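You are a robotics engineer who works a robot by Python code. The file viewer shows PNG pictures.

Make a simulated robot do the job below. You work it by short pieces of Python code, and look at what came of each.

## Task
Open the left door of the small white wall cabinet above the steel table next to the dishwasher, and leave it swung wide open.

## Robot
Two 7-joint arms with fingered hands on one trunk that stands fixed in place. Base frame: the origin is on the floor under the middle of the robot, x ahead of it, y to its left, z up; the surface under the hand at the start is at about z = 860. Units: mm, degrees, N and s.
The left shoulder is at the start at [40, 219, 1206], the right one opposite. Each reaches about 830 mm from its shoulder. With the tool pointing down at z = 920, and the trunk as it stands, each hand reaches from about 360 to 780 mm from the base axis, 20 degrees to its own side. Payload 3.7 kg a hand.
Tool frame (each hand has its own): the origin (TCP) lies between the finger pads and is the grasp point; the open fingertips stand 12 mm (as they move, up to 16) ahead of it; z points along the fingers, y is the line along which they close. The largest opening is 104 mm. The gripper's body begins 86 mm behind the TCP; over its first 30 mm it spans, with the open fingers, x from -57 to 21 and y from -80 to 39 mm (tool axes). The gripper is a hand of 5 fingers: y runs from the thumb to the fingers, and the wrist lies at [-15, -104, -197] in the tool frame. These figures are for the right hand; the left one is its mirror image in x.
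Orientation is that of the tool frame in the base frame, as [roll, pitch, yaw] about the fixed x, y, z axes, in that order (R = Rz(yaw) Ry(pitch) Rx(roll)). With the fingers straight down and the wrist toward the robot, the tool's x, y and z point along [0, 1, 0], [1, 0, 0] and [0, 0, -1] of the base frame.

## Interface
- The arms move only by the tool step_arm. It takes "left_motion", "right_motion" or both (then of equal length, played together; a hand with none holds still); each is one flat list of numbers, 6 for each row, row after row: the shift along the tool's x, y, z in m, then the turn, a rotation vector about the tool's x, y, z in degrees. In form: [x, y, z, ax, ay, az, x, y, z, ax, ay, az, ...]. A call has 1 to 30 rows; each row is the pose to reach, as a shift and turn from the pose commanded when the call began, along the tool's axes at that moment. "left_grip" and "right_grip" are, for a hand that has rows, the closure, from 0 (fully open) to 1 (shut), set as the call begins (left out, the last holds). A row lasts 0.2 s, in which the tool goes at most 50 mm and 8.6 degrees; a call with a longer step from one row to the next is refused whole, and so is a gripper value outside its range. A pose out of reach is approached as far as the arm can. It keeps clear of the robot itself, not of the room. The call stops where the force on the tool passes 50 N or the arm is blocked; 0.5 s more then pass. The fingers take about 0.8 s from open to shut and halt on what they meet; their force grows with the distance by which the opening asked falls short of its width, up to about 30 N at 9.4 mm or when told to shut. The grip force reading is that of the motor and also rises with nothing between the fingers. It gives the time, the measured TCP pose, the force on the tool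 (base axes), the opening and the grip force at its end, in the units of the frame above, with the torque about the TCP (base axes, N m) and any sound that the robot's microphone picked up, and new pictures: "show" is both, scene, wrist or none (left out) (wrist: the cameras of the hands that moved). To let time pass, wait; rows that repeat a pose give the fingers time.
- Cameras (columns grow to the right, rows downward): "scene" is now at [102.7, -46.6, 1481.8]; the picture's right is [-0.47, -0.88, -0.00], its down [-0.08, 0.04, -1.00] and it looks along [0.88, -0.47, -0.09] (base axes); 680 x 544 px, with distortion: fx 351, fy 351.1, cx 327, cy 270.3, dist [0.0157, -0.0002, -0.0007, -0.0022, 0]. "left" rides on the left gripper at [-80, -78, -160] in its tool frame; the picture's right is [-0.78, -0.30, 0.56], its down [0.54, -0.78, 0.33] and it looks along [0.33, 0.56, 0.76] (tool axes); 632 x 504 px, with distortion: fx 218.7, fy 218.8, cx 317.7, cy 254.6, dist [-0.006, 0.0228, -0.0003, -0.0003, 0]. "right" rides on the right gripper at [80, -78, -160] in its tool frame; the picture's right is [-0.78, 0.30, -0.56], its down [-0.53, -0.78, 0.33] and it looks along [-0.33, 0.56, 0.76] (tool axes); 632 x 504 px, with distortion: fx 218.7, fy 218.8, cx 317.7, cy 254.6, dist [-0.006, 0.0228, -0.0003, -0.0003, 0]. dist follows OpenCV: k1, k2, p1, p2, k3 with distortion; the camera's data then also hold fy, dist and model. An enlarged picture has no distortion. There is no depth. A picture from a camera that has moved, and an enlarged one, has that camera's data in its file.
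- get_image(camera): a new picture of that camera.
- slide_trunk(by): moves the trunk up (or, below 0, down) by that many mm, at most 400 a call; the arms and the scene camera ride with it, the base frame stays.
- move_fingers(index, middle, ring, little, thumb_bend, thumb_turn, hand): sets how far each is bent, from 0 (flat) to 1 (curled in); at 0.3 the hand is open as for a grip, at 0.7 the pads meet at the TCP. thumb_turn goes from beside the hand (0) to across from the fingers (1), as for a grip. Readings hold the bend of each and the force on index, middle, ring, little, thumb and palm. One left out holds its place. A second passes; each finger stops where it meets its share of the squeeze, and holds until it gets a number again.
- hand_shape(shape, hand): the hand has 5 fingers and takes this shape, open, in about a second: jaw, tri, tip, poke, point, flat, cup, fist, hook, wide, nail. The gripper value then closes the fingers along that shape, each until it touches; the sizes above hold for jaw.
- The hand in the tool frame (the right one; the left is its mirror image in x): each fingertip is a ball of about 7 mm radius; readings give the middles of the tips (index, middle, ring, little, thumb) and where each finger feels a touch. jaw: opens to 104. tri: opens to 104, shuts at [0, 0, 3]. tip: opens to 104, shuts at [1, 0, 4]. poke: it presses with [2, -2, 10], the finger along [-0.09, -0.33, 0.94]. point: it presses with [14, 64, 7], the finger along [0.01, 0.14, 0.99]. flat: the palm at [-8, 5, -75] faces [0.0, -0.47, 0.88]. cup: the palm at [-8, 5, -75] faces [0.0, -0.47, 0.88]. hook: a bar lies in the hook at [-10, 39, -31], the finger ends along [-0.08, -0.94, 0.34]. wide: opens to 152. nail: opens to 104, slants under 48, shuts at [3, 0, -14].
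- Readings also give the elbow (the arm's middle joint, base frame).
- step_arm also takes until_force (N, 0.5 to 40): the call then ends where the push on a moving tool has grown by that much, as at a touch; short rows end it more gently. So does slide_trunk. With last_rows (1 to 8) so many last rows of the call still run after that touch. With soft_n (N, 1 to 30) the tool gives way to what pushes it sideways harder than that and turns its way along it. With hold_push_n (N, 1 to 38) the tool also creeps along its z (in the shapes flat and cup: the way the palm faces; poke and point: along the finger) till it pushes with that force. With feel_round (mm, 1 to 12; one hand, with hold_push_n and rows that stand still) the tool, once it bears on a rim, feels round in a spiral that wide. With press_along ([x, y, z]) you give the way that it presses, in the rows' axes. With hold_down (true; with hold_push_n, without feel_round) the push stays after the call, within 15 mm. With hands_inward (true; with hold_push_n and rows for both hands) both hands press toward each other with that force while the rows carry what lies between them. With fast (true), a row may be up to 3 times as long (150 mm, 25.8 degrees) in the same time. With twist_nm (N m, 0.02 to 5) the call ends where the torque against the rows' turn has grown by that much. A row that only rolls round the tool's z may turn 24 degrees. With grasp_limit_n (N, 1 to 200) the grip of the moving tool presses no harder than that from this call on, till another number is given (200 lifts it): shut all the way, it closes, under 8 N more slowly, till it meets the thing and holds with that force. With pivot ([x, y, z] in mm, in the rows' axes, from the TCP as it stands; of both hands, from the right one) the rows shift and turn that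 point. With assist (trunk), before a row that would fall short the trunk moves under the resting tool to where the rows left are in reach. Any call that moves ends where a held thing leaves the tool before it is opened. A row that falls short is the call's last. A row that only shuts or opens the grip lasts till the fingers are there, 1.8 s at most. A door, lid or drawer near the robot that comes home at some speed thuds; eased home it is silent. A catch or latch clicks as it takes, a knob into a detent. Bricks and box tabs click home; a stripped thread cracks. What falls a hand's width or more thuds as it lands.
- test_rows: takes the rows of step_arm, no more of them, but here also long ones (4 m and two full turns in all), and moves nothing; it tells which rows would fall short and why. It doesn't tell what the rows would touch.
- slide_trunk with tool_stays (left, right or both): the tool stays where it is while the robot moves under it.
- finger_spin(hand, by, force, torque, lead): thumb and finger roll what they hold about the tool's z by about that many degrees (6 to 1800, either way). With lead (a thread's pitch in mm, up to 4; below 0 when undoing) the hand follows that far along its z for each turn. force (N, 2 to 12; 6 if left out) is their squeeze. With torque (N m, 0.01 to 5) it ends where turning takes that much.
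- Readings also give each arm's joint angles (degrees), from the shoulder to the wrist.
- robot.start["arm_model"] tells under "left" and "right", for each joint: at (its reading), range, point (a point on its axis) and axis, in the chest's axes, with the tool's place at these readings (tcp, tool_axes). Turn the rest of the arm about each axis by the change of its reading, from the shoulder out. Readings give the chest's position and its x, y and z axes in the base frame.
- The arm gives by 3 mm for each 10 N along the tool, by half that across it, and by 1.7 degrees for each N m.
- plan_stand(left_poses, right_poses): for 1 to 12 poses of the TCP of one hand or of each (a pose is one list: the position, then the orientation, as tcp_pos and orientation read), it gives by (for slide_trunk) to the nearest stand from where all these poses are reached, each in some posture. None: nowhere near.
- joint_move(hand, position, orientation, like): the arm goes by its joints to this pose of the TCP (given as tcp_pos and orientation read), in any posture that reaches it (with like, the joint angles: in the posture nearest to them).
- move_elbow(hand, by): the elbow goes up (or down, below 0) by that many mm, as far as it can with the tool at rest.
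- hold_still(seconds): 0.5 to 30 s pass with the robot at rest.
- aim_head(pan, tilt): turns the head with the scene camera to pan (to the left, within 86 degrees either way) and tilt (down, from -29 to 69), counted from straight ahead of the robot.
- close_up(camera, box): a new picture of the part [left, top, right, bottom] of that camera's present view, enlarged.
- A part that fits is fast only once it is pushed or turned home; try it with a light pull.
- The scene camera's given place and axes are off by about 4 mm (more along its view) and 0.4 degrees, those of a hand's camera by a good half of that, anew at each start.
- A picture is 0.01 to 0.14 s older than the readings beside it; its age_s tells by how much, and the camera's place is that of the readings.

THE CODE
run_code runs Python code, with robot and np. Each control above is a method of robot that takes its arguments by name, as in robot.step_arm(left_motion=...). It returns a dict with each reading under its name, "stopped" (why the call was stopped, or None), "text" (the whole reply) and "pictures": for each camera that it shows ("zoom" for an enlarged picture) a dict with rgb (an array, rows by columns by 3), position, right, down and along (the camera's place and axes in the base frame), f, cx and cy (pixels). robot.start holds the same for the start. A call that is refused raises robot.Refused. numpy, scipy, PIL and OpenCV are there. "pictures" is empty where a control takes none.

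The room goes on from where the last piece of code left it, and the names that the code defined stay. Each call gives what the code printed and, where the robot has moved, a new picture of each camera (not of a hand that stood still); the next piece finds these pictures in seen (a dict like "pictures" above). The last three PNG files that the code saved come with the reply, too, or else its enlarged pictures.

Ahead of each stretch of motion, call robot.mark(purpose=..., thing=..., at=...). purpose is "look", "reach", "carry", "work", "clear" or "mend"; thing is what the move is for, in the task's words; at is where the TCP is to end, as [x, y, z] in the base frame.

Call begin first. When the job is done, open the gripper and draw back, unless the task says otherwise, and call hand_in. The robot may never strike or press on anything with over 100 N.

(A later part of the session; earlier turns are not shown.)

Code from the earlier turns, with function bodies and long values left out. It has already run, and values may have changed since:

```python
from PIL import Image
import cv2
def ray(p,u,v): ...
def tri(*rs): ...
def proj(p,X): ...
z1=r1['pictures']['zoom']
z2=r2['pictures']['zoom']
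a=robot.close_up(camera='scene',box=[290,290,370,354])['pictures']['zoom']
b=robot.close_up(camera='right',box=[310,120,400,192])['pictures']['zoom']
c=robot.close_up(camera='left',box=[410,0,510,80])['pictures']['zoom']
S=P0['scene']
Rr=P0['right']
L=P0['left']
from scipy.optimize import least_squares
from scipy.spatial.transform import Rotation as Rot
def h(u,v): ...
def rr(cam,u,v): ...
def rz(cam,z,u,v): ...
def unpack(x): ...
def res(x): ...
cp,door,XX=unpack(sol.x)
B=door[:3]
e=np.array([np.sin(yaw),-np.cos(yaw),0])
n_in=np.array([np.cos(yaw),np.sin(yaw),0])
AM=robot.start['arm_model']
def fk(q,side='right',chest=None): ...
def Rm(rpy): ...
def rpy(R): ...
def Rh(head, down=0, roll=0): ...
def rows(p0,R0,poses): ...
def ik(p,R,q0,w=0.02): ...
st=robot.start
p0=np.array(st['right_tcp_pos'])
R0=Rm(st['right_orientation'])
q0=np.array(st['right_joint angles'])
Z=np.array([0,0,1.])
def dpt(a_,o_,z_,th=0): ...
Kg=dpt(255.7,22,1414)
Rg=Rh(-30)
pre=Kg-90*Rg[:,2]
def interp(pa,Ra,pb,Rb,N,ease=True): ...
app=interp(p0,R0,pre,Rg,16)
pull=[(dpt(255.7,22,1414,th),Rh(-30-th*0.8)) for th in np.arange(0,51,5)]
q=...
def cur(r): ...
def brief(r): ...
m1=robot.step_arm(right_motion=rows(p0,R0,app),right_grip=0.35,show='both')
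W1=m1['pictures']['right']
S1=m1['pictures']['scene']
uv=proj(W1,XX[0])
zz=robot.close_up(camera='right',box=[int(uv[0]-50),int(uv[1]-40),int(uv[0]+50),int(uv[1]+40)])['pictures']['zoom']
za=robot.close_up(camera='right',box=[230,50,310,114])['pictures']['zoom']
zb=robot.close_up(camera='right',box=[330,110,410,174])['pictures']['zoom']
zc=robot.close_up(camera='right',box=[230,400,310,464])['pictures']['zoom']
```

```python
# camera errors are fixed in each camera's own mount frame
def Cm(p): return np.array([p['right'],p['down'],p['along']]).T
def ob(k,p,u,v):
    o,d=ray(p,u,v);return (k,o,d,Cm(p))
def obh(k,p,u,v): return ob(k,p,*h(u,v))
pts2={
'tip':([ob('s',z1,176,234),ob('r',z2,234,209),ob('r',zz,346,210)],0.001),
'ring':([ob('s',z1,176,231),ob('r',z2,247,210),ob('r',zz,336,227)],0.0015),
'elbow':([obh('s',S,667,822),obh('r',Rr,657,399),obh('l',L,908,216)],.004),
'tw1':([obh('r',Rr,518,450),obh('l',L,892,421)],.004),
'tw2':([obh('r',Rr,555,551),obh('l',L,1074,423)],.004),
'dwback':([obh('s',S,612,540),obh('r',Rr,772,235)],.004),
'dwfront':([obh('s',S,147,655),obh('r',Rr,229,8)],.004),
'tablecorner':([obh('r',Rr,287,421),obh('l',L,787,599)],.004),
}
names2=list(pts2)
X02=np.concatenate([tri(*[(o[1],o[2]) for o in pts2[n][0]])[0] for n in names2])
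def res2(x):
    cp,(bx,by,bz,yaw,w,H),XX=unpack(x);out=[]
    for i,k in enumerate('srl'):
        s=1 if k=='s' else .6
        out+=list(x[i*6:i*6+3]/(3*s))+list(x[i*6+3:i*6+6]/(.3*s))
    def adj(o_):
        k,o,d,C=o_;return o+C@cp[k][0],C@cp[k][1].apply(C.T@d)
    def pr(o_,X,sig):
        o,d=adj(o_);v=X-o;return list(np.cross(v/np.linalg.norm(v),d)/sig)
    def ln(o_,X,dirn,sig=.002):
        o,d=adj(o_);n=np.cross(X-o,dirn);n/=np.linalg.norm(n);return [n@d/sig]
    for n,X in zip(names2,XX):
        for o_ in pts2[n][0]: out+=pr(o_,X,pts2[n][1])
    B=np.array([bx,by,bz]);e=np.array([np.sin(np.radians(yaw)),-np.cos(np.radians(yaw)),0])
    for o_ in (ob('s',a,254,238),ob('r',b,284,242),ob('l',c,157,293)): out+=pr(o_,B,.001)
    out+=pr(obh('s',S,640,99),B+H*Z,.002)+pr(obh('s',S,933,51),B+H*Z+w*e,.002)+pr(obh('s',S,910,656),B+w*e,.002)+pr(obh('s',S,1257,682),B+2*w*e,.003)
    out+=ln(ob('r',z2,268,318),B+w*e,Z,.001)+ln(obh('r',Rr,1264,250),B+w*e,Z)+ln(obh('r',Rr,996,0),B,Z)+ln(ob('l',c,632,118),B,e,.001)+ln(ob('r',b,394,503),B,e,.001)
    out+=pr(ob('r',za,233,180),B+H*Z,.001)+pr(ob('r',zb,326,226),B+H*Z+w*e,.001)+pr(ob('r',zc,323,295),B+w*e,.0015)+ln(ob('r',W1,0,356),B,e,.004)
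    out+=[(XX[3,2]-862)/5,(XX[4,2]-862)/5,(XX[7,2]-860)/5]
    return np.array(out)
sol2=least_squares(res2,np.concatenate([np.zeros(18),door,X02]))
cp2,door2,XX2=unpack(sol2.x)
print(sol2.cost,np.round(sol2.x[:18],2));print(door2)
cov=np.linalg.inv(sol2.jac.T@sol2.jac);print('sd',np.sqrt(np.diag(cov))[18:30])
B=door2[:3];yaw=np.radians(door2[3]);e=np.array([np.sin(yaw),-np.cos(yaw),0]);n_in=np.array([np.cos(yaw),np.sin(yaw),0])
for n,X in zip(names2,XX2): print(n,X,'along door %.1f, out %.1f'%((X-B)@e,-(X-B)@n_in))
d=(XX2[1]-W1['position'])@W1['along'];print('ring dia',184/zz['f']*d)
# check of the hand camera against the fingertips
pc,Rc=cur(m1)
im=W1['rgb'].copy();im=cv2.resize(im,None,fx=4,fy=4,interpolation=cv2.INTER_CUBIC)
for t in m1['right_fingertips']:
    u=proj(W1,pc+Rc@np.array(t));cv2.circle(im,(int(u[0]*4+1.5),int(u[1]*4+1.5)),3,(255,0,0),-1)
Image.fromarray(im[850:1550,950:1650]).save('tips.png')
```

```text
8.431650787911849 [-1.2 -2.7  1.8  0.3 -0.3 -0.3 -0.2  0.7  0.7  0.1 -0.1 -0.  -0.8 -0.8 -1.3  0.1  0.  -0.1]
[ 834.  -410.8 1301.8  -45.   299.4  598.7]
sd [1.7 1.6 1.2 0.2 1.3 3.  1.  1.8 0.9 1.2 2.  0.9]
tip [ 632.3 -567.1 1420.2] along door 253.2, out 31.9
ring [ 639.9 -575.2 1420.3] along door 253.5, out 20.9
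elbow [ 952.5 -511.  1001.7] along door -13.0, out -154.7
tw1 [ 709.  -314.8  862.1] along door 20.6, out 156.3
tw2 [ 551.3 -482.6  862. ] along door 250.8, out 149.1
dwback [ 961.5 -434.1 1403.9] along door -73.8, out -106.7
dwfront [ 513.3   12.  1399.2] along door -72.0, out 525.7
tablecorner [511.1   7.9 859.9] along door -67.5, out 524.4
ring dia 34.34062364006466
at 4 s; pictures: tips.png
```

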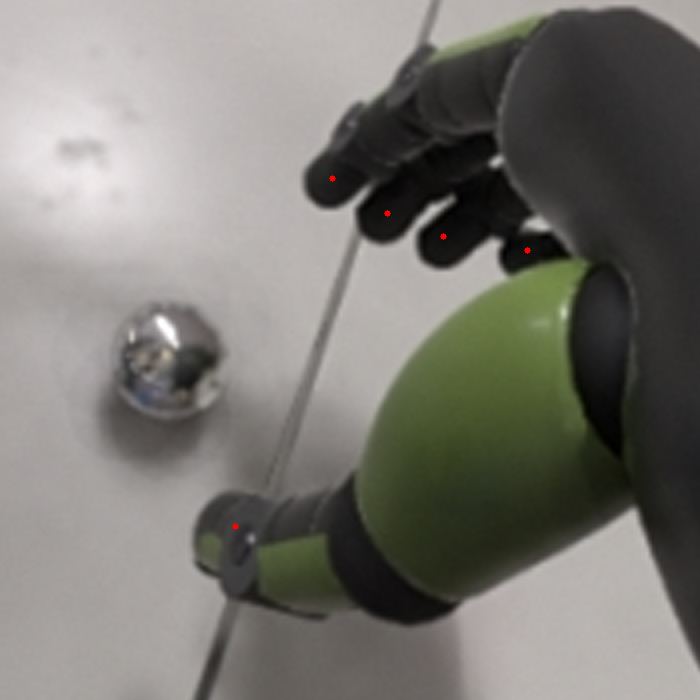

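```python
pc,Rc=cur(m1)
KA,KZ=253.5,1420.3
G=dpt(KA,19.5,KZ)+2*Rg[:,0]
print(G,Rc.T@(G-pc))
robot.mark(purpose='reach',thing='knob of the left door of the wall cabinet',at=[float(x) for x in G])
d=G-pc;ax=Rg[:,2]*(d@Rg[:,2]);lat=d-ax
path=[(pc+ax*s+lat*min(1,s*1.6),Rg) for s in (0.14,0.36,0.6,0.8,0.93,1.0)]
m2=robot.step_arm(right_motion=rows(pc,Rc,path),show='wrist')
print(m2['right_tcp_pos'],m2['right_ft_force'],m2['right_finger forces'],m2['stopped'])
p2,R2=cur(m2)
if m2['stopped'] is None and np.linalg.norm(p2-G)<3 and max(m2['right_finger forces'])<1:
    m3=robot.step_arm(right_motion=[0]*6,right_grip=1.0,show='wrist')
    brief(m3)
    robot.close_up(camera='right',box=[270,200,420,390])
```

```text
[ 641.9 -574.4 1420.3] [ 0.9  8.4 82.7]
[640.5, -573.2, 1422.1] [0.7, -0.1, -0.6] [0.0, 0.1, 0.0, 0.0, 0.0, 0.0] None
time: 8.0
right_tcp_pos: [641.0, -573.6, 1421.7]
right_orientation: [90.1, 0.0, 60.0]
right_ft_force: [1.9, 0.0, -0.7]
right_mean force: [-0.08, -0.09, 0.0]
right_torque: [0.01, -0.01, 0.03]
right_grip_width: 23.5
right_gripper_force: 20.8
right_shape: jaw
right_bend: [0.62, 0.65, 0.67, 0.67, 0.57, 1.0]
right_finger forces: [5.9, 0.8, 0.0, 0.0, 7.4, 0.0]
right_fingertips: [[5.8, 16.8, 4.8], [-11.1, 14.1, 3.9], [-27.4, 10.5, 0.4], [-42.8, 12.2, -12.1], [0.1, -23.9, 2.8]]
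right_touch: [[5.2, 13.8, 1.0], [-8.0, 12.7, -2.6], -, -, [1.1, -18.6, 0.5]]
right_joint angles: [-40.6, 121.3, 34.9, 74.7, -30.2, -50.7, 134.5]
right_elbow: [164.3, -481.8, 1328.6]
right joints allow a turn about the tool's z of: [130.0, -80.0]
trunk travel left (down, up): [-442.0, 29.0]
chest position: [3.4, -3.2, 1203.5]
chest axes: [[1.0, 0.0001, -0.0019], [-0.0001, 1.0, 0.0025], [0.0019, -0.0025, 1.0]]
head pan, tilt: [-28.0, 5.1]
at 8 s; pictures: scene, right, 017_zoom.png
```

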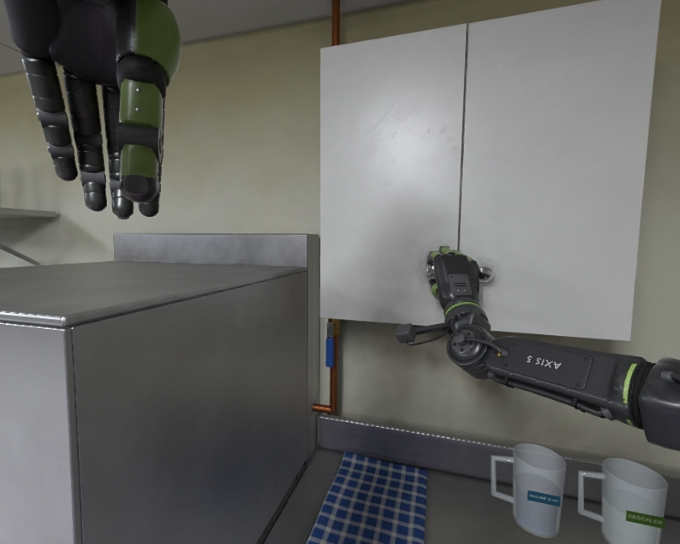

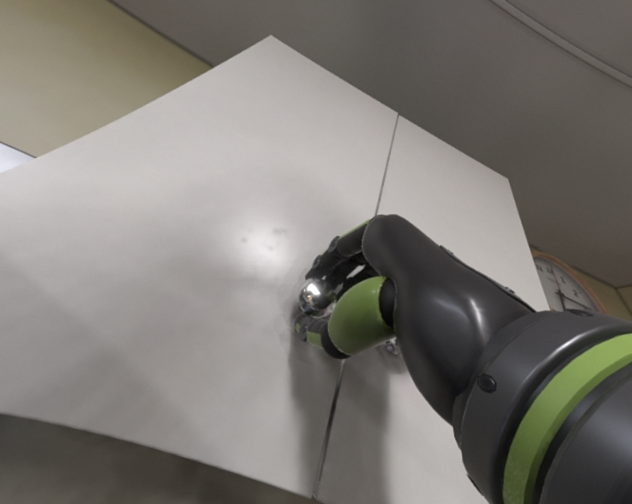

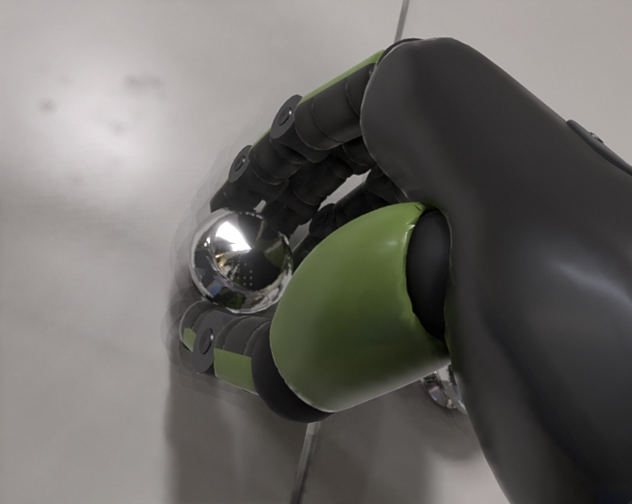

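```python
p3,R3=cur(m3)
Hh=B+2*e+6*n_in
def swing(p,th):
    v=np.array(p)-Hh;return Hh+Rot.from_euler('z',-th,degrees=True).apply(v)
ths=[0.6,1.6,3,5,7.5,10.5,14,17.5,21,24.5,28,31.5,35,38,40.5,42]
pull=[(swing(p3,t),Rot.from_euler('z',-t*0.88,degrees=True).as_matrix()@R3) for t in ths]
print(robot.test_rows(right_motion=rows(p3,R3,pull))['text'])
robot.mark(purpose='work',thing='left door of the wall cabinet',at=[float(x) for x in pull[-1][0]])
m4=robot.step_arm(right_motion=rows(p3,R3,pull),soft_n=6,show='both')
brief(m4);print(pull[-1][0],rpy(pull[-1][1]))
```

```text
every row is in reach
right fingertips at the last pose, as now bent (base frame): [[592.0, -403.0, 1440.0], [576.0, -409.0, 1435.0], [560.0, -412.0, 1433.0], [541.0, -407.0, 1436.0], [586.0, -403.0, 1402.0]]
time: 11.8
right_tcp_pos: [585.1, -403.1, 1421.9]
right_orientation: [90.2, 0.1, 22.5]
right_ft_force: [-4.0, -1.1, -2.3]
right_torque: [-0.01, 0.16, -0.34]
right_grip_width: 15.0
right_gripper_force: 29.4
right_shape: jaw
right_bend: [0.63, 0.7, 0.71, 0.7, 0.58, 1.0]
right_finger forces: [19.8, 7.9, 11.4, 0.1, 30.1, 0.1]
right_fingertips: [[1.6, 15.8, 4.2], [-11.0, 9.3, 2.5], [-26.9, 4.5, -1.4], [-41.8, 10.2, -12.1], [-3.6, -20.8, 2.2]]
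right_touch: [[1.2, 15.5, -2.1], [-7.5, 11.0, -3.2], [-31.0, 2.2, 4.8], -, [-1.7, -18.3, -3.1]]
right_joint angles: [-46.8, 147.7, 43.6, 88.3, 3.0, -109.6, 94.3]
right_elbow: [252.5, -376.4, 1383.2]
right joints allow a turn about the tool's z of: [20.0, -140.0]
trunk travel left (down, up): [-442.0, 29.0]
chest position: [3.6, -3.0, 1203.4]
chest axes: [[1.0, -0.0001, -0.002], [0.0001, 1.0, 0.0025], [0.002, -0.0025, 1.0]]
head pan, tilt: [-28.0, 5.1]
[ 586.1 -402.2 1421.7] [90.1  0.  23. ]
at 12 s; pictures: scene, right
```

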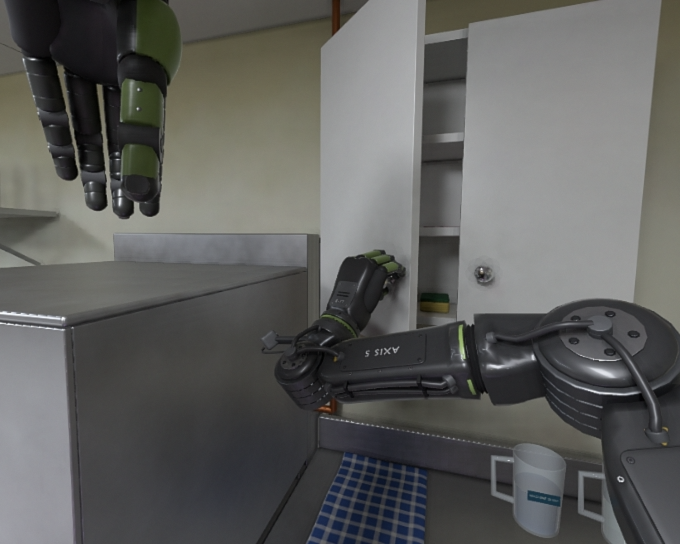

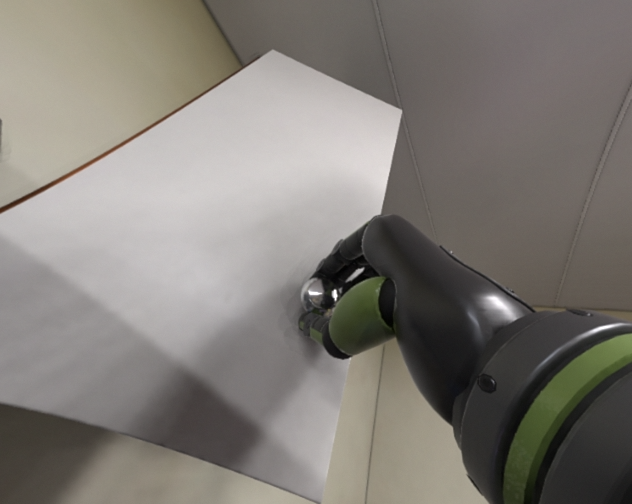

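```python
W4=m4['pictures']['right'];S4=m4['pictures']['scene']
def adjray(k,p,u,v):
    o,d=ray(p,u,v);C=Cm(p);return o+C@cp2[k][0],C@cp2[k][1].apply(C.T@d)
def hitz(r,z): o,d=r;return o+d*(z-o[2])/d[2]
ztop=B[2]+door2[5]
TL=hitz(adjray('r',W4,273,50),ztop);TR=hitz(adjray('r',W4,402,110),ztop)
print(TL,TR,np.linalg.norm(TR-TL),'angle',-135-(np.degrees(np.arctan2(*(TR-TL)[1::-1]))-360*(TR[1]>TL[1])))
print('model',swing(dpt(0,0,ztop),42),swing(dpt(298,0,ztop),42))
for o_ in (0,-18): print(o_,proj(S4,swing(dpt(298,o_,1600),42)),proj(S1,dpt(298,0,1600)))
from scipy.interpolate import CubicSpline
p4,R4=cur(m4)
zc_=p4[2]
wp=np.array([[p4[0],p4[1],-67.5],[573,-380,-63],[543,-370,-54],[508,-383,-41],[488,-417,-23],[489,-456,-4],[511,-484,12]])
cs=CubicSpline(np.arange(len(wp)),wp,bc_type='natural')
N=13;ss=np.arange(1,N+1)/N;ss=0.55*ss+0.45*(3*ss**2-2*ss**3)
rnd=[(np.array([*cs(s*(len(wp)-1))[:2],zc_]),Rh(cs(s*(len(wp)-1))[2])) for s in ss]
hand=[(np.array(t,float),7) for t in ([6,38,4],[-11,38,4],[-27,40,0],[-43,42,-13],[0,-39,2])]
hand+=[(np.array([x,y,z],float),10) for x in (10,-48) for y,z in ((55,-35),(45,-70),(0,-100),(-60,-120))]+[(np.array([80,-78,-160.]),30),(np.array([-15,-104,-197.]),50)]
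def clear(p,R,th):
    best=1e9;kn=1e9;dw=1e9;rd=1e9
    for t,r_ in hand:
        X=p+R@t;Y=swing(X,-th)-B;aa=Y@e;oo=-Y@n_in
        best=min(best,np.hypot(max(0,aa-298,-aa),max(0,oo,-18-oo))-r_)
        kn=min(kn,np.linalg.norm([aa-KA,oo-21,X[2]-KZ])-17-r_)
        dw=min(dw,(X-B)@e+72-r_);rd=min(rd,-(X-B)@n_in-r_)
    return np.array([best,kn,dw,rd])
for p,R in rnd: print(p,rpy(R),clear(p,R,42))
print(robot.test_rows(right_motion=rows(p4,R4,[(p4,R4)]+rnd))['text'])
robot.close_up(camera='scene',box=[380,120,500,216])
```

```text
[ 835.3 -412.8 1900.5] [ 538.8 -421.9 1900.5] 296.58407696783325 angle 43.24227292266292
model [ 838.5 -410.3 1900.5] [ 540.9 -425.8 1900.5]
0 [409.8 161.7] [456.7 179.1]
-18 [418.1 162.9] [456.7 179.1]
[ 582.6 -395.6 1421.9] [90.   0.  23.6] [ 11.5  13.8  76.2 175.5]
[ 578.4 -386.6 1421.9] [90.   0.  25.2] [ 20.   16.3  76.2 184.9]
[ 570.2 -377.8 1421.9] [90.   0.  27.9] [ 28.1  21.8  81.7 197.2]
[ 556.  -371.4 1421.9] [90.   0.  32.1] [ 33.8  30.5  97.2 212.1]
[ 537.1 -370.4 1421.9] [90.   0.  37.8] [ 39.2  41.  124.1 226.6]
[ 517.  -376.9 1421.9] [90.   0.  44.8] [ 41.   52.9 161.8 237. ]
[ 500.4 -391.  1421.9] [90.   0.  53.7] [ 42.8  63.8 209.  237.2]
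[ 489.9 -410.7 1421.9] [90.   0.  63.9] [ 41.6  72.7 261.6 227.5]
[ 485.7 -432.2 1421.9] [90.  -0.  74.3] [ 42.8  80.2 312.2 210.8]
[ 487.5 -451.6 1421.9] [90.   0.  83.7] [ 42.7  85.3 331.7 192.1]
[ 494.4 -466.1 1421.9] [90.   0.  91.4] [ 39.5  86.7 337.2 171.7]
[ 503.2 -476.4 1421.9] [90.   0.  97.4] [ 37.1  86.3 338.6 154.2]
[ 511.  -484.  1421.9] [ 90.   0. 102.] [ 36.8  86.2 338.6 140.5]
every row is in reach
right fingertips at the last pose, as now bent (base frame): [[515.0, -481.0, 1439.0], [516.0, -494.0, 1432.0], [516.0, -510.0, 1428.0], [509.0, -527.0, 1433.0], [514.0, -486.0, 1402.0]]
at 12 s; pictures: scene, 023_zoom.png
```

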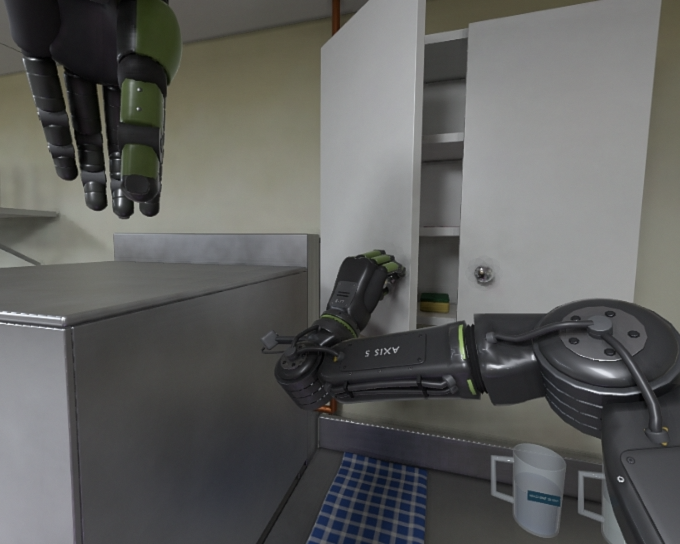

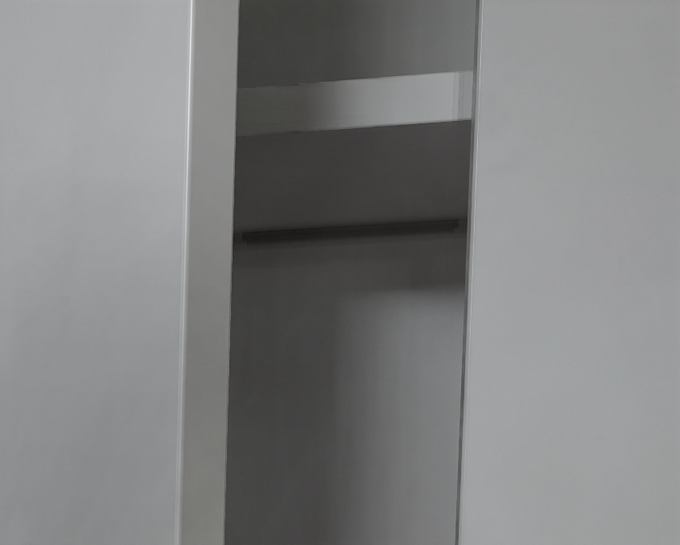

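```python
N=17;ss=np.arange(1,N+1)/N;ss=0.6*ss+0.4*(3*ss**2-2*ss**3)
rnd=[(p4,R4)]*2+[(np.array([*cs(s*(len(wp)-1))[:2],zc_]),Rh(cs(s*(len(wp)-1))[2])) for s in ss]
def steps(ps): return max(np.linalg.norm(a_[0]-b_[0]) for a_,b_ in zip(ps,ps[1:])),max(np.degrees(Rot.from_matrix(a_[1].T@b_[1]).magnitude()) for a_,b_ in zip(ps,ps[1:]))
print(steps(rnd))
assert steps(rnd)[1]<8.5
robot.mark(purpose='reach',thing='inner side of the left door of the wall cabinet',at=[float(x) for x in rnd[-1][0]])
m5=robot.step_arm(right_motion=rows(p4,R4,rnd),right_grip=0.35,show='both')
brief(m5)
```

```text
(np.float64(16.82435464470686), np.float64(7.884621102200783))
time: 17.6
right_tcp_pos: [511.3, -483.5, 1424.8]
right_orientation: [90.0, -0.1, 102.5]
right_ft_force: [-0.4, -0.4, 1.2]
right_torque: [-0.01, -0.02, 0.02]
right_grip_width: 66.7
right_gripper_force: 0.0
right_shape: jaw
right_bend: [0.44, 0.44, 0.44, 0.44, 0.44, 0.99]
right_finger forces: [0.1, 0.1, 0.1, 0.1, 0.1, 0.0]
right_fingertips: [[5.7, 41.7, 3.9], [-10.7, 39.7, 4.3], [-27.1, 42.0, 0.6], [-41.9, 43.1, -12.7], [0.2, -42.4, 3.0]]
right_joint angles: [26.9, 71.0, 14.9, 95.7, -47.1, 10.7, 126.8]
right_elbow: [101.8, -522.3, 1127.4]
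right joints allow a turn about the tool's z of: [210.0, -300.0]
trunk travel left (down, up): [-442.0, 29.0]
chest position: [0.5, -3.3, 1206.1]
chest axes: [[1.0, 0.0001, -0.0009], [-0.0001, 1.0, 0.0026], [0.0009, -0.0026, 1.0]]
head pan, tilt: [-28.0, 5.1]
at 18 s; pictures: scene, right
```

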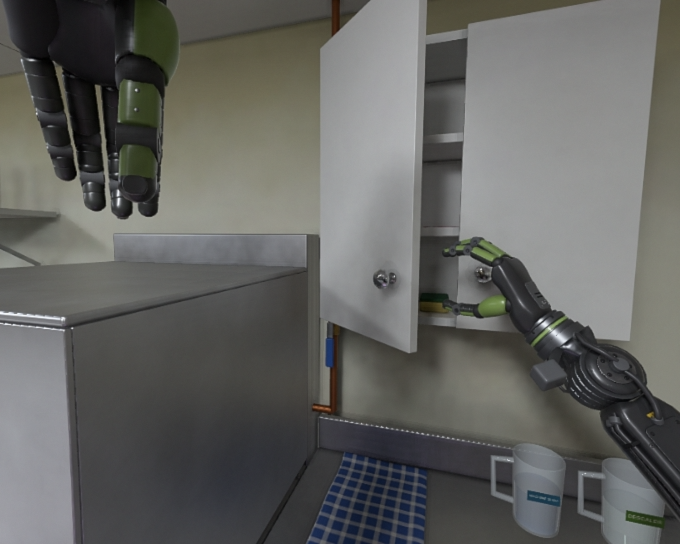

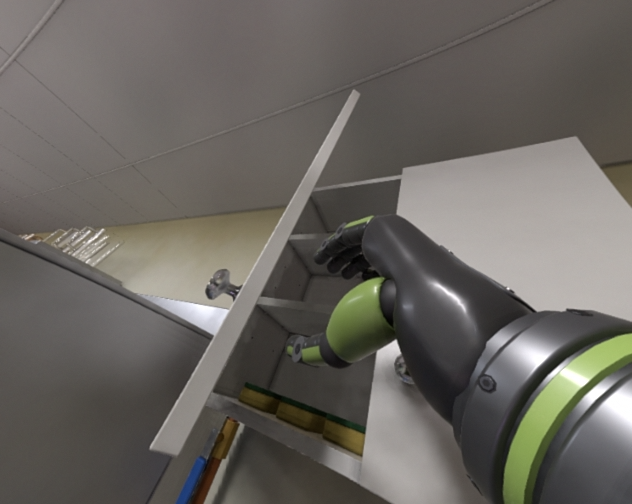

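```python
p5,R5=cur(m5)
tips=np.array(m5['right_fingertips'])
def pushpose(th,a_=262):
    psi=np.interp(th,[36,45,60,95],[20,24,20,6]);R=Rh(psi)
    u=Rot.from_euler('z',-th,degrees=True).apply(-n_in)
    i=np.argmax(tips@R.T@u)
    c_=swing(dpt(a_,-18-7,0),th)
    p=c_-R@tips[i];p[2]=p5[2];return p,R
pin=pushpose(38)
print(pin[0])
lead=[(np.array([519,-486,p5[2]]),Rh(13.5)),(np.array([534,-487,p5[2]]),Rh(16)),(np.array([552,-484,p5[2]]),Rh(18.5)),(np.array([566,-476,p5[2]]),Rh(20))]
ths=[39,41,42.7,44.5,46.7,49.3,52.2,55.3,58.5,61.7,64.9,68,71,73.8,76.4,78.7,80.7,82.2,83.3,84]
push=lead+[pushpose(t) for t in ths]
for (p,R),t in zip(push,[42]*4+ths): print(p,rpy(R),clear(p,R,max(t,42)))
print(steps([(p5,R5)]+push))
tr=robot.test_rows(right_motion=rows(p5,R5,push+[pushpose(t) for t in (88,92,96)]));print(tr['text'])
```

```text
[ 579.4 -473.6 1424.8]
[ 519.  -486.  1424.8] [ 90.    0.  103.5] [ 33.9  83.8 334.4 132.5]
[ 534.  -487.  1424.8] [ 90.   0. 106.] [ 29.8  76.7 324.7 119.8]
[ 552.  -484.  1424.8] [ 90.    0.  108.5] [ 26.8  67.  310.  107.8]
[ 566.  -476.  1424.8] [ 90.   0. 110.] [ 19.5  56.6 294.5 102.8]
[ 578.6 -469.1 1424.8] [ 90.    0.  111.3] [ 13.3  49.3 280.8  98. ]
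[ 577.3 -460.2 1424.8] [ 90.    0.  112.2] [  4.2  42.3 275.5 104.9]
[ 576.4 -452.5 1424.8] [ 90.   0. 113.] [ -0.3  39.  270.8 110.5]
[ 575.7 -444.4 1424.8] [ 90.    0.  113.8] [ -0.3  38.9 265.6 116.4]
[ 575.1 -434.4 1424.8] [ 90.    0.  113.5] [ -0.3  38.9 258.9 124. ]
[ 574.7 -422.5 1424.8] [ 90.    0.  112.9] [ -0.3  38.8 250.7 133. ]
[ 575.  -409.3 1424.8] [ 90.    0.  112.1] [ -0.3  38.8 241.2 142.5]
[ 576.  -395.3 1424.8] [ 90.    0.  111.3] [ -0.3  38.7 230.4 152.2]
[ 577.9 -380.8 1424.8] [ 90.    0.  110.4] [ -0.3  38.6 218.8 161.5]
[ 580.5 -366.5 1424.8] [ 90.    0.  109.3] [ -0.3  38.5 206.8 170.3]
[ 583.9 -352.3 1424.8] [ 90.   0. 108.] [ -0.3  38.5 194.3 178.6]
[ 588.  -338.8 1424.8] [ 90.    0.  106.8] [ -0.3  38.4 181.8 186. ]
[ 592.6 -326.  1424.8] [ 90.    0.  105.6] [ -0.3  38.3 169.4 192.5]
[ 597.5 -314.2 1424.8] [ 90.    0.  104.5] [ -0.3  38.2 157.5 198. ]
[ 602.6 -303.5 1424.8] [ 90.    0.  103.4] [ -0.3  38.2 146.4 202.6]
[ 607.4 -294.3 1424.8] [ 90.    0.  102.5] [ -0.3  38.1 136.3 206.2]
[ 612.  -286.4 1424.8] [ 90.    0.  101.7] [ -0.3  38.  127.5 209.1]
[ 615.5 -280.6 1424.8] [ 90.    0.  101.1] [ -0.3  38.  120.9 211. ]
[ 618.3 -276.4 1424.8] [ 90.    0.  100.7] [ -0.3  38.  116.  212.3]
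[ 620.  -273.8 1424.8] [ 90.    0.  100.4] [ -0.3  37.9 112.8 213.1]
(np.float64(18.24828759089466), np.float64(2.5000000000000036))
every row is in reach
right fingertips at the last pose, as now bent (base frame): [[659.0, -226.0, 1464.0], [660.0, -243.0, 1463.0], [659.0, -259.0, 1465.0], [647.0, -275.0, 1466.0], [659.0, -232.0, 1381.0]]
at 18 s; pictures: scene
```

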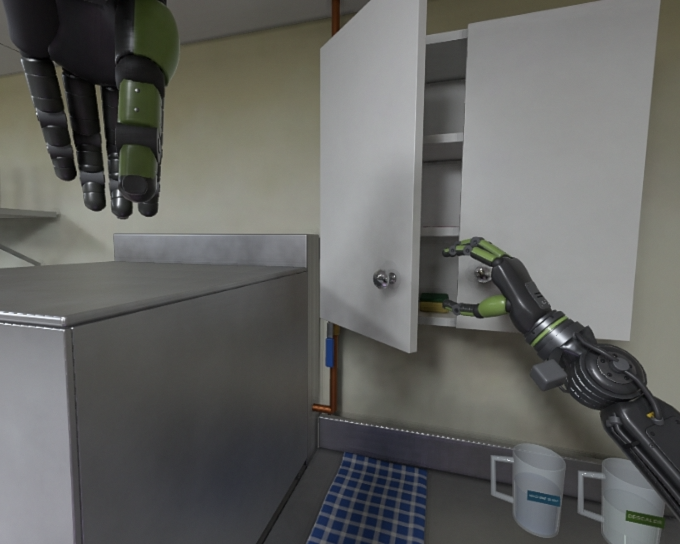

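```python
robot.mark(purpose='work',thing='left door of the wall cabinet',at=[float(x) for x in push[-1][0]])
m6=robot.step_arm(right_motion=rows(p5,R5,push),show='both')
brief(m6)
```

```text
time: 22.8
right_tcp_pos: [621.3, -273.9, 1422.8]
right_orientation: [89.9, 0.0, 100.7]
right_ft_force: [-0.1, 0.5, 0.1]
right_torque: [0.01, 0.0, -0.01]
right_grip_width: 66.6
right_gripper_force: 0.1
right_shape: jaw
right_bend: [0.44, 0.44, 0.44, 0.44, 0.44, 0.99]
right_finger forces: [0.0, 0.0, 0.0, 0.0, 0.1, 0.0]
right_fingertips: [[5.6, 39.6, 3.8], [-10.7, 39.7, 4.3], [-27.1, 42.0, 0.6], [-41.9, 43.1, -12.7], [0.2, -42.4, 3.0]]
right_joint angles: [83.1, 59.1, -58.8, 101.5, -30.2, -28.8, 105.1]
right_elbow: [216.5, -482.3, 1194.4]
right joints allow a turn about the tool's z of: [170.0, -290.0]
trunk travel left (down, up): [-442.0, 29.0]
chest position: [2.0, -1.8, 1204.8]
chest axes: [[1.0, 0.0, -0.0019], [0.0, 1.0, 0.002], [0.0019, -0.002, 1.0]]
head pan, tilt: [-28.0, 5.1]
at 23 s; pictures: scene, right
```

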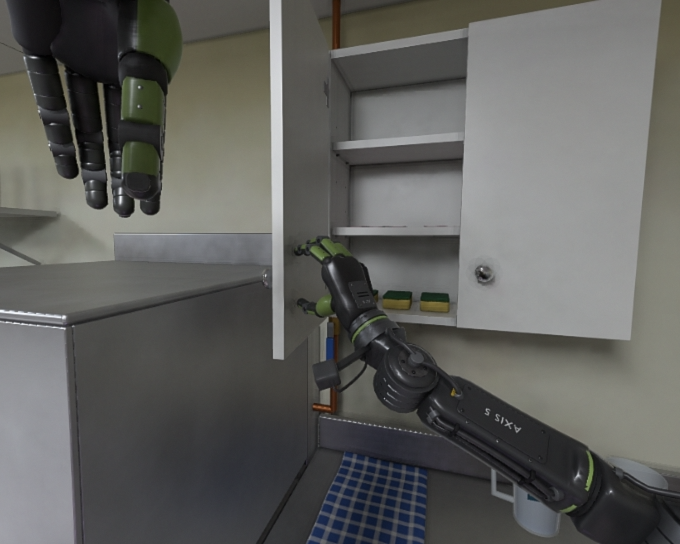

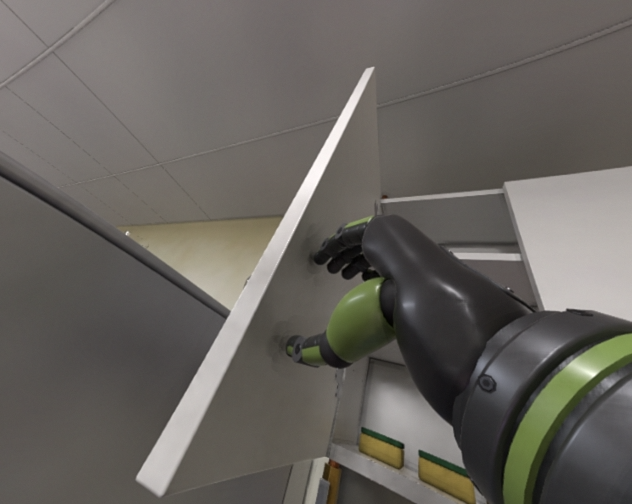

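```python
W6=m6['pictures']['right'];S6=m6['pictures']['scene']
Fi=tri(adjray('s',S6,285,359),adjray('r',W6,160,497));Fo=tri(adjray('s',S6,273,359),adjray('r',W6,136,480))
print(Fi,Fo)
Hi=hitz(adjray('r',W6,326,456),B[2]);Fi2=hitz(adjray('r',W6,160,497),B[2]);print(Hi,Fi2)
def dc(X): return np.array([(X-B)@e,-(X-B)@n_in,X[2]])
print(dc(Fi[0]),dc(Fo[0]),dc(Hi),dc(Fi2))
T1=hitz(adjray('r',W6,374,67),ztop);T2=hitz(adjray('r',W6,381,198),ztop);print(dc(T1),dc(T2))
print('model',dc(swing(dpt(298,-18,B[2]),84)),dc(swing(dpt(298,0,B[2]),84)))
for t in (90,93,96,99): print(t,dc(swing(dpt(298,0,B[2]),t)),dc(swing(dpt(KA,32,KZ),t)))
robot.close_up(camera='scene',box=[290,60,370,124])
```

```text
(array([ 594.7, -231.9, 1302.4]), [0.6, 0.6]) (array([ 613.8, -219.6, 1299.2]), [0.2, 0.2])
[ 823.  -425.9 1301.8] [ 594.7 -232.  1301.8]
[  42.8  295.6 1302.4] [  20.6  290.8 1299.2] [  18.5   -2.9 1301.8] [  42.9  295.6 1301.8]
[  39.6  294.1 1900.5] [  16.4  -15.6 1900.5]
model [  44.9  287.1 1301.8] [  27.   289.  1301.8]
90 [  -4.   290.  1301.8] [ -36.   245.5 1420.3]
93 [ -19.5  289.3 1301.8] [ -49.1  243.2 1420.3]
96 [ -34.9  287.8 1301.8] [ -62.1  240.2 1420.3]
99 [ -50.2  285.4 1301.8] [ -74.9  236.5 1420.3]
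at 23 s; pictures: 031_zoom.png
```

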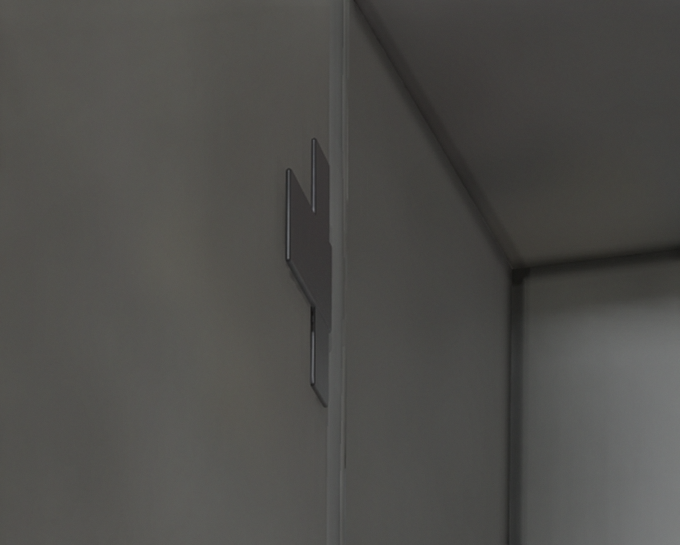

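```python
p6,R6=cur(m6)
Hh=B+0*e+1*n_in
last=[pushpose(t) for t in (85.5,87,88.5,90,91.3,92.4,93.3,94)]
print(p6,[x[0] for x in last])
robot.mark(purpose='work',thing='left door of the wall cabinet',at=[float(x) for x in last[-1][0]])
m7=robot.step_arm(right_motion=rows(p6,R6,last),until_force=4,show='both')
brief(m7)
W7=m7['pictures']['right']
```

```text
[ 621.3 -273.9 1422.8] [array([ 617.1, -265.8, 1424.8]), array([ 621. , -260.2, 1424.8]), array([ 625.2, -254.7, 1424.8]), array([ 629.5, -249.3, 1424.8]), array([ 633.3, -244.7, 1424.8]), array([ 636.6, -240.9, 1424.8]), array([ 639.3, -237.9, 1424.8]), array([ 641.5, -235.5, 1424.8])]
time: 25.3
right_tcp_pos: [641.9, -235.3, 1424.4]
right_orientation: [90.1, 0.1, 96.4]
right_ft_force: [-0.4, 0.1, -0.1]
right_torque: [-0.03, -0.02, -0.03]
right_grip_width: 66.6
right_gripper_force: 0.1
right_shape: jaw
right_bend: [0.44, 0.44, 0.44, 0.44, 0.44, 0.99]
right_finger forces: [0.0, 0.0, 0.0, 0.0, 0.1, 0.0]
right_fingertips: [[5.6, 39.6, 3.8], [-10.7, 39.7, 4.3], [-27.1, 42.0, 0.6], [-41.9, 43.1, -12.7], [0.2, -42.4, 3.0]]
right_joint angles: [86.6, 51.4, -63.1, 99.7, -27.8, -37.7, 97.5]
right_elbow: [254.0, -455.5, 1201.5]
right joints allow a turn about the tool's z of: [220.0, -310.0]
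trunk travel left (down, up): [-442.0, 29.0]
chest position: [2.1, -1.6, 1205.3]
chest axes: [[1.0, 0.0, -0.002], [0.0, 1.0, 0.0018], [0.002, -0.0018, 1.0]]
head pan, tilt: [-28.0, 5.1]
at 25 s; pictures: scene, right
```

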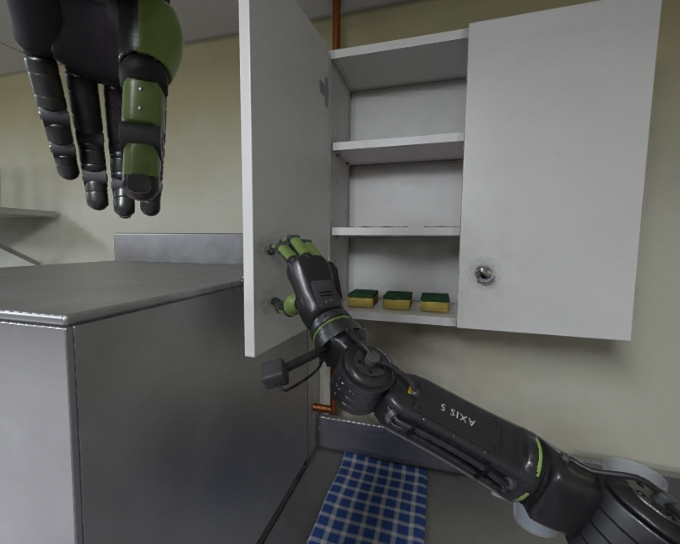

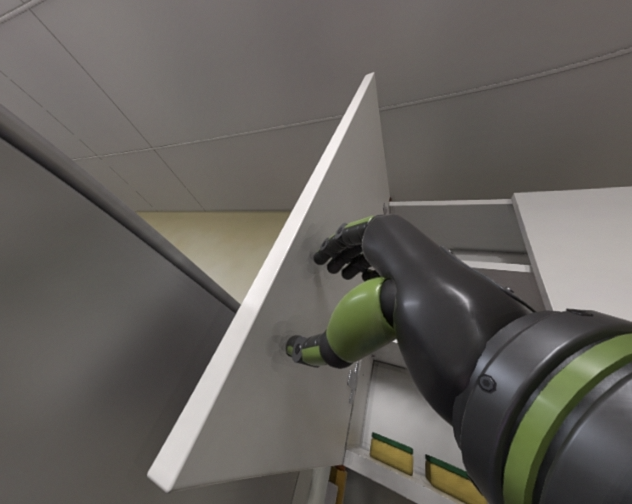

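```python
p7,R7=cur(m7)
end=np.array([490,-345,1415.])
back=interp(p7,R7,end,Rh(0),8)
tr=robot.test_rows(right_motion=rows(p7,R7,back));print(tr['text'])
assert 'every row is in reach' in tr['text']
robot.mark(purpose='clear',thing='left door of the wall cabinet',at=[float(x) for x in end])
m8=robot.step_arm(right_motion=rows(p7,R7,back),right_grip=0.0,show='both')
brief(m8)
```

```text
every row is in reach
right fingertips at the last pose, as now bent (base frame): [[492.0, -338.0, 1455.0], [492.0, -355.0, 1455.0], [489.0, -371.0, 1457.0], [475.0, -386.0, 1458.0], [491.0, -344.0, 1373.0]]
time: 27.4
right_tcp_pos: [488.5, -344.9, 1415.0]
right_orientation: [89.6, -0.1, 90.0]
right_ft_force: [-0.4, 0.3, -0.1]
right_torque: [-0.03, 0.0, 0.01]
right_grip_width: 95.1
right_gripper_force: 0.0
right_shape: jaw
right_bend: [0.31, 0.3, 0.3, 0.3, 0.35, 0.97]
right_finger forces: [0.1, 0.0, 0.0, 0.0, 0.1, 0.0]
right_fingertips: [[5.7, 58.9, 3.1], [-10.6, 58.6, 4.3], [-28.0, 60.1, -0.2], [-43.2, 56.6, -18.7], [-0.1, -59.2, 1.1]]
right_joint angles: [81.4, 85.8, -57.0, 127.8, -19.6, -42.6, 102.2]
right_elbow: [82.1, -533.5, 1211.9]
right joints allow a turn about the tool's z of: [110.0, -40.0]
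trunk travel left (down, up): [-442.0, 29.0]
chest position: [1.8, -4.1, 1204.4]
chest axes: [[1.0, 0.0001, -0.0007], [-0.0001, 1.0, 0.0024], [0.0007, -0.0024, 1.0]]
head pan, tilt: [-28.0, 5.1]
at 28 s; pictures: scene, right
```

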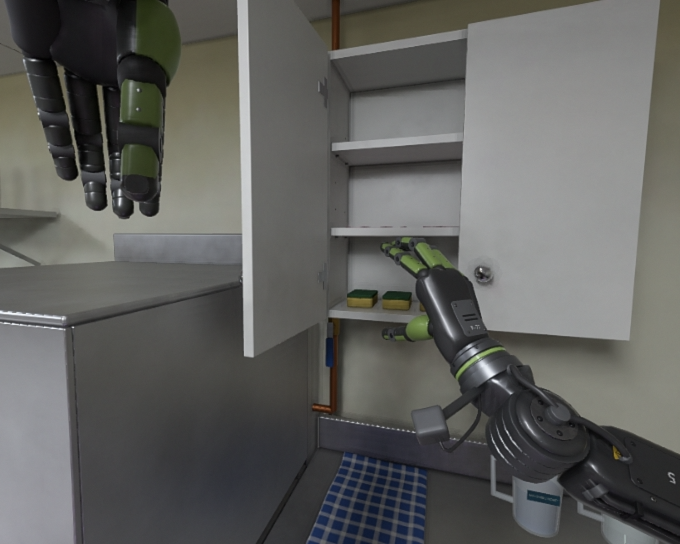

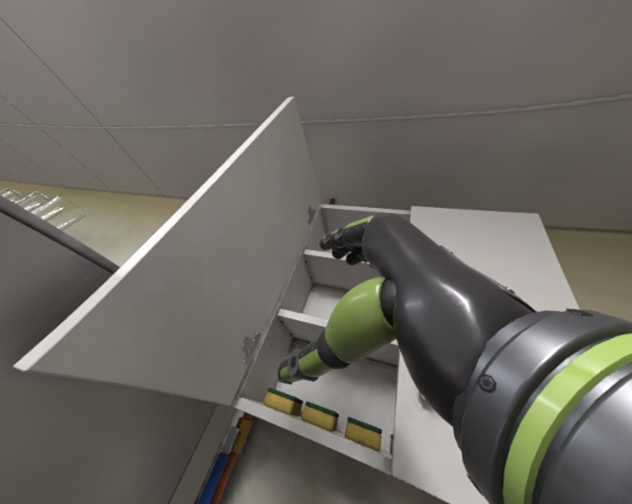

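```python
W8=m8['pictures']['right'];S8=m8['pictures']['scene']
F=hitz(adjray('r',W8,293,97),ztop);Fb=hitz(adjray('s',S8,254,357),B[2]);Fc=tri(adjray('s',S8,254,357),adjray('r',W8,24,371))[0]
for X in (F,Fb,Fc):
    v=dc(X);print(v,'angle %.1f'%(np.degrees(np.arctan2(v[1],v[0]))+np.degrees(np.arctan2(18,298))))
robot.hold_still(seconds=1.0)
g=robot.get_image(camera='scene')['pictures']['scene']
for im in (S8['rgb'],g['rgb']):
    row=im[100:200,225:270].mean((0,2));print(225+np.argmax(np.diff(row)))
```

```text
[ -10.1  295.8 1900.5] angle 95.4
[  -8.7  295.5 1301.8] angle 95.2
[  -8.9  295.3 1301.7] angle 95.2
239
239
at 32 s; pictures: scene
```

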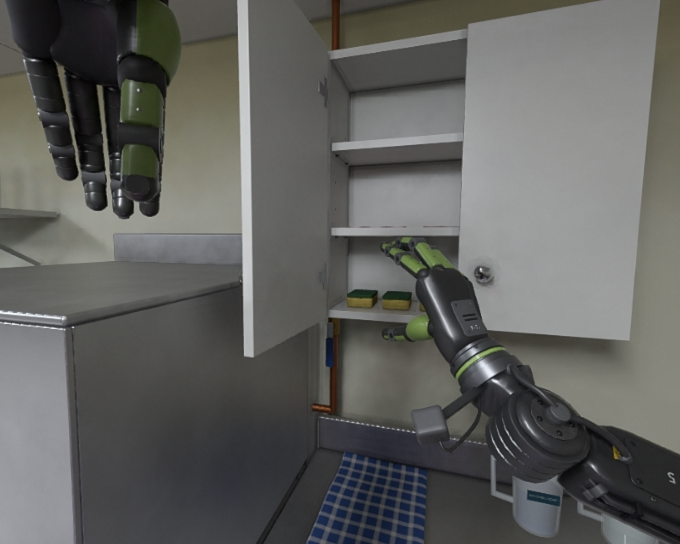

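Request:
hand_in()

```text
Handed in.
```

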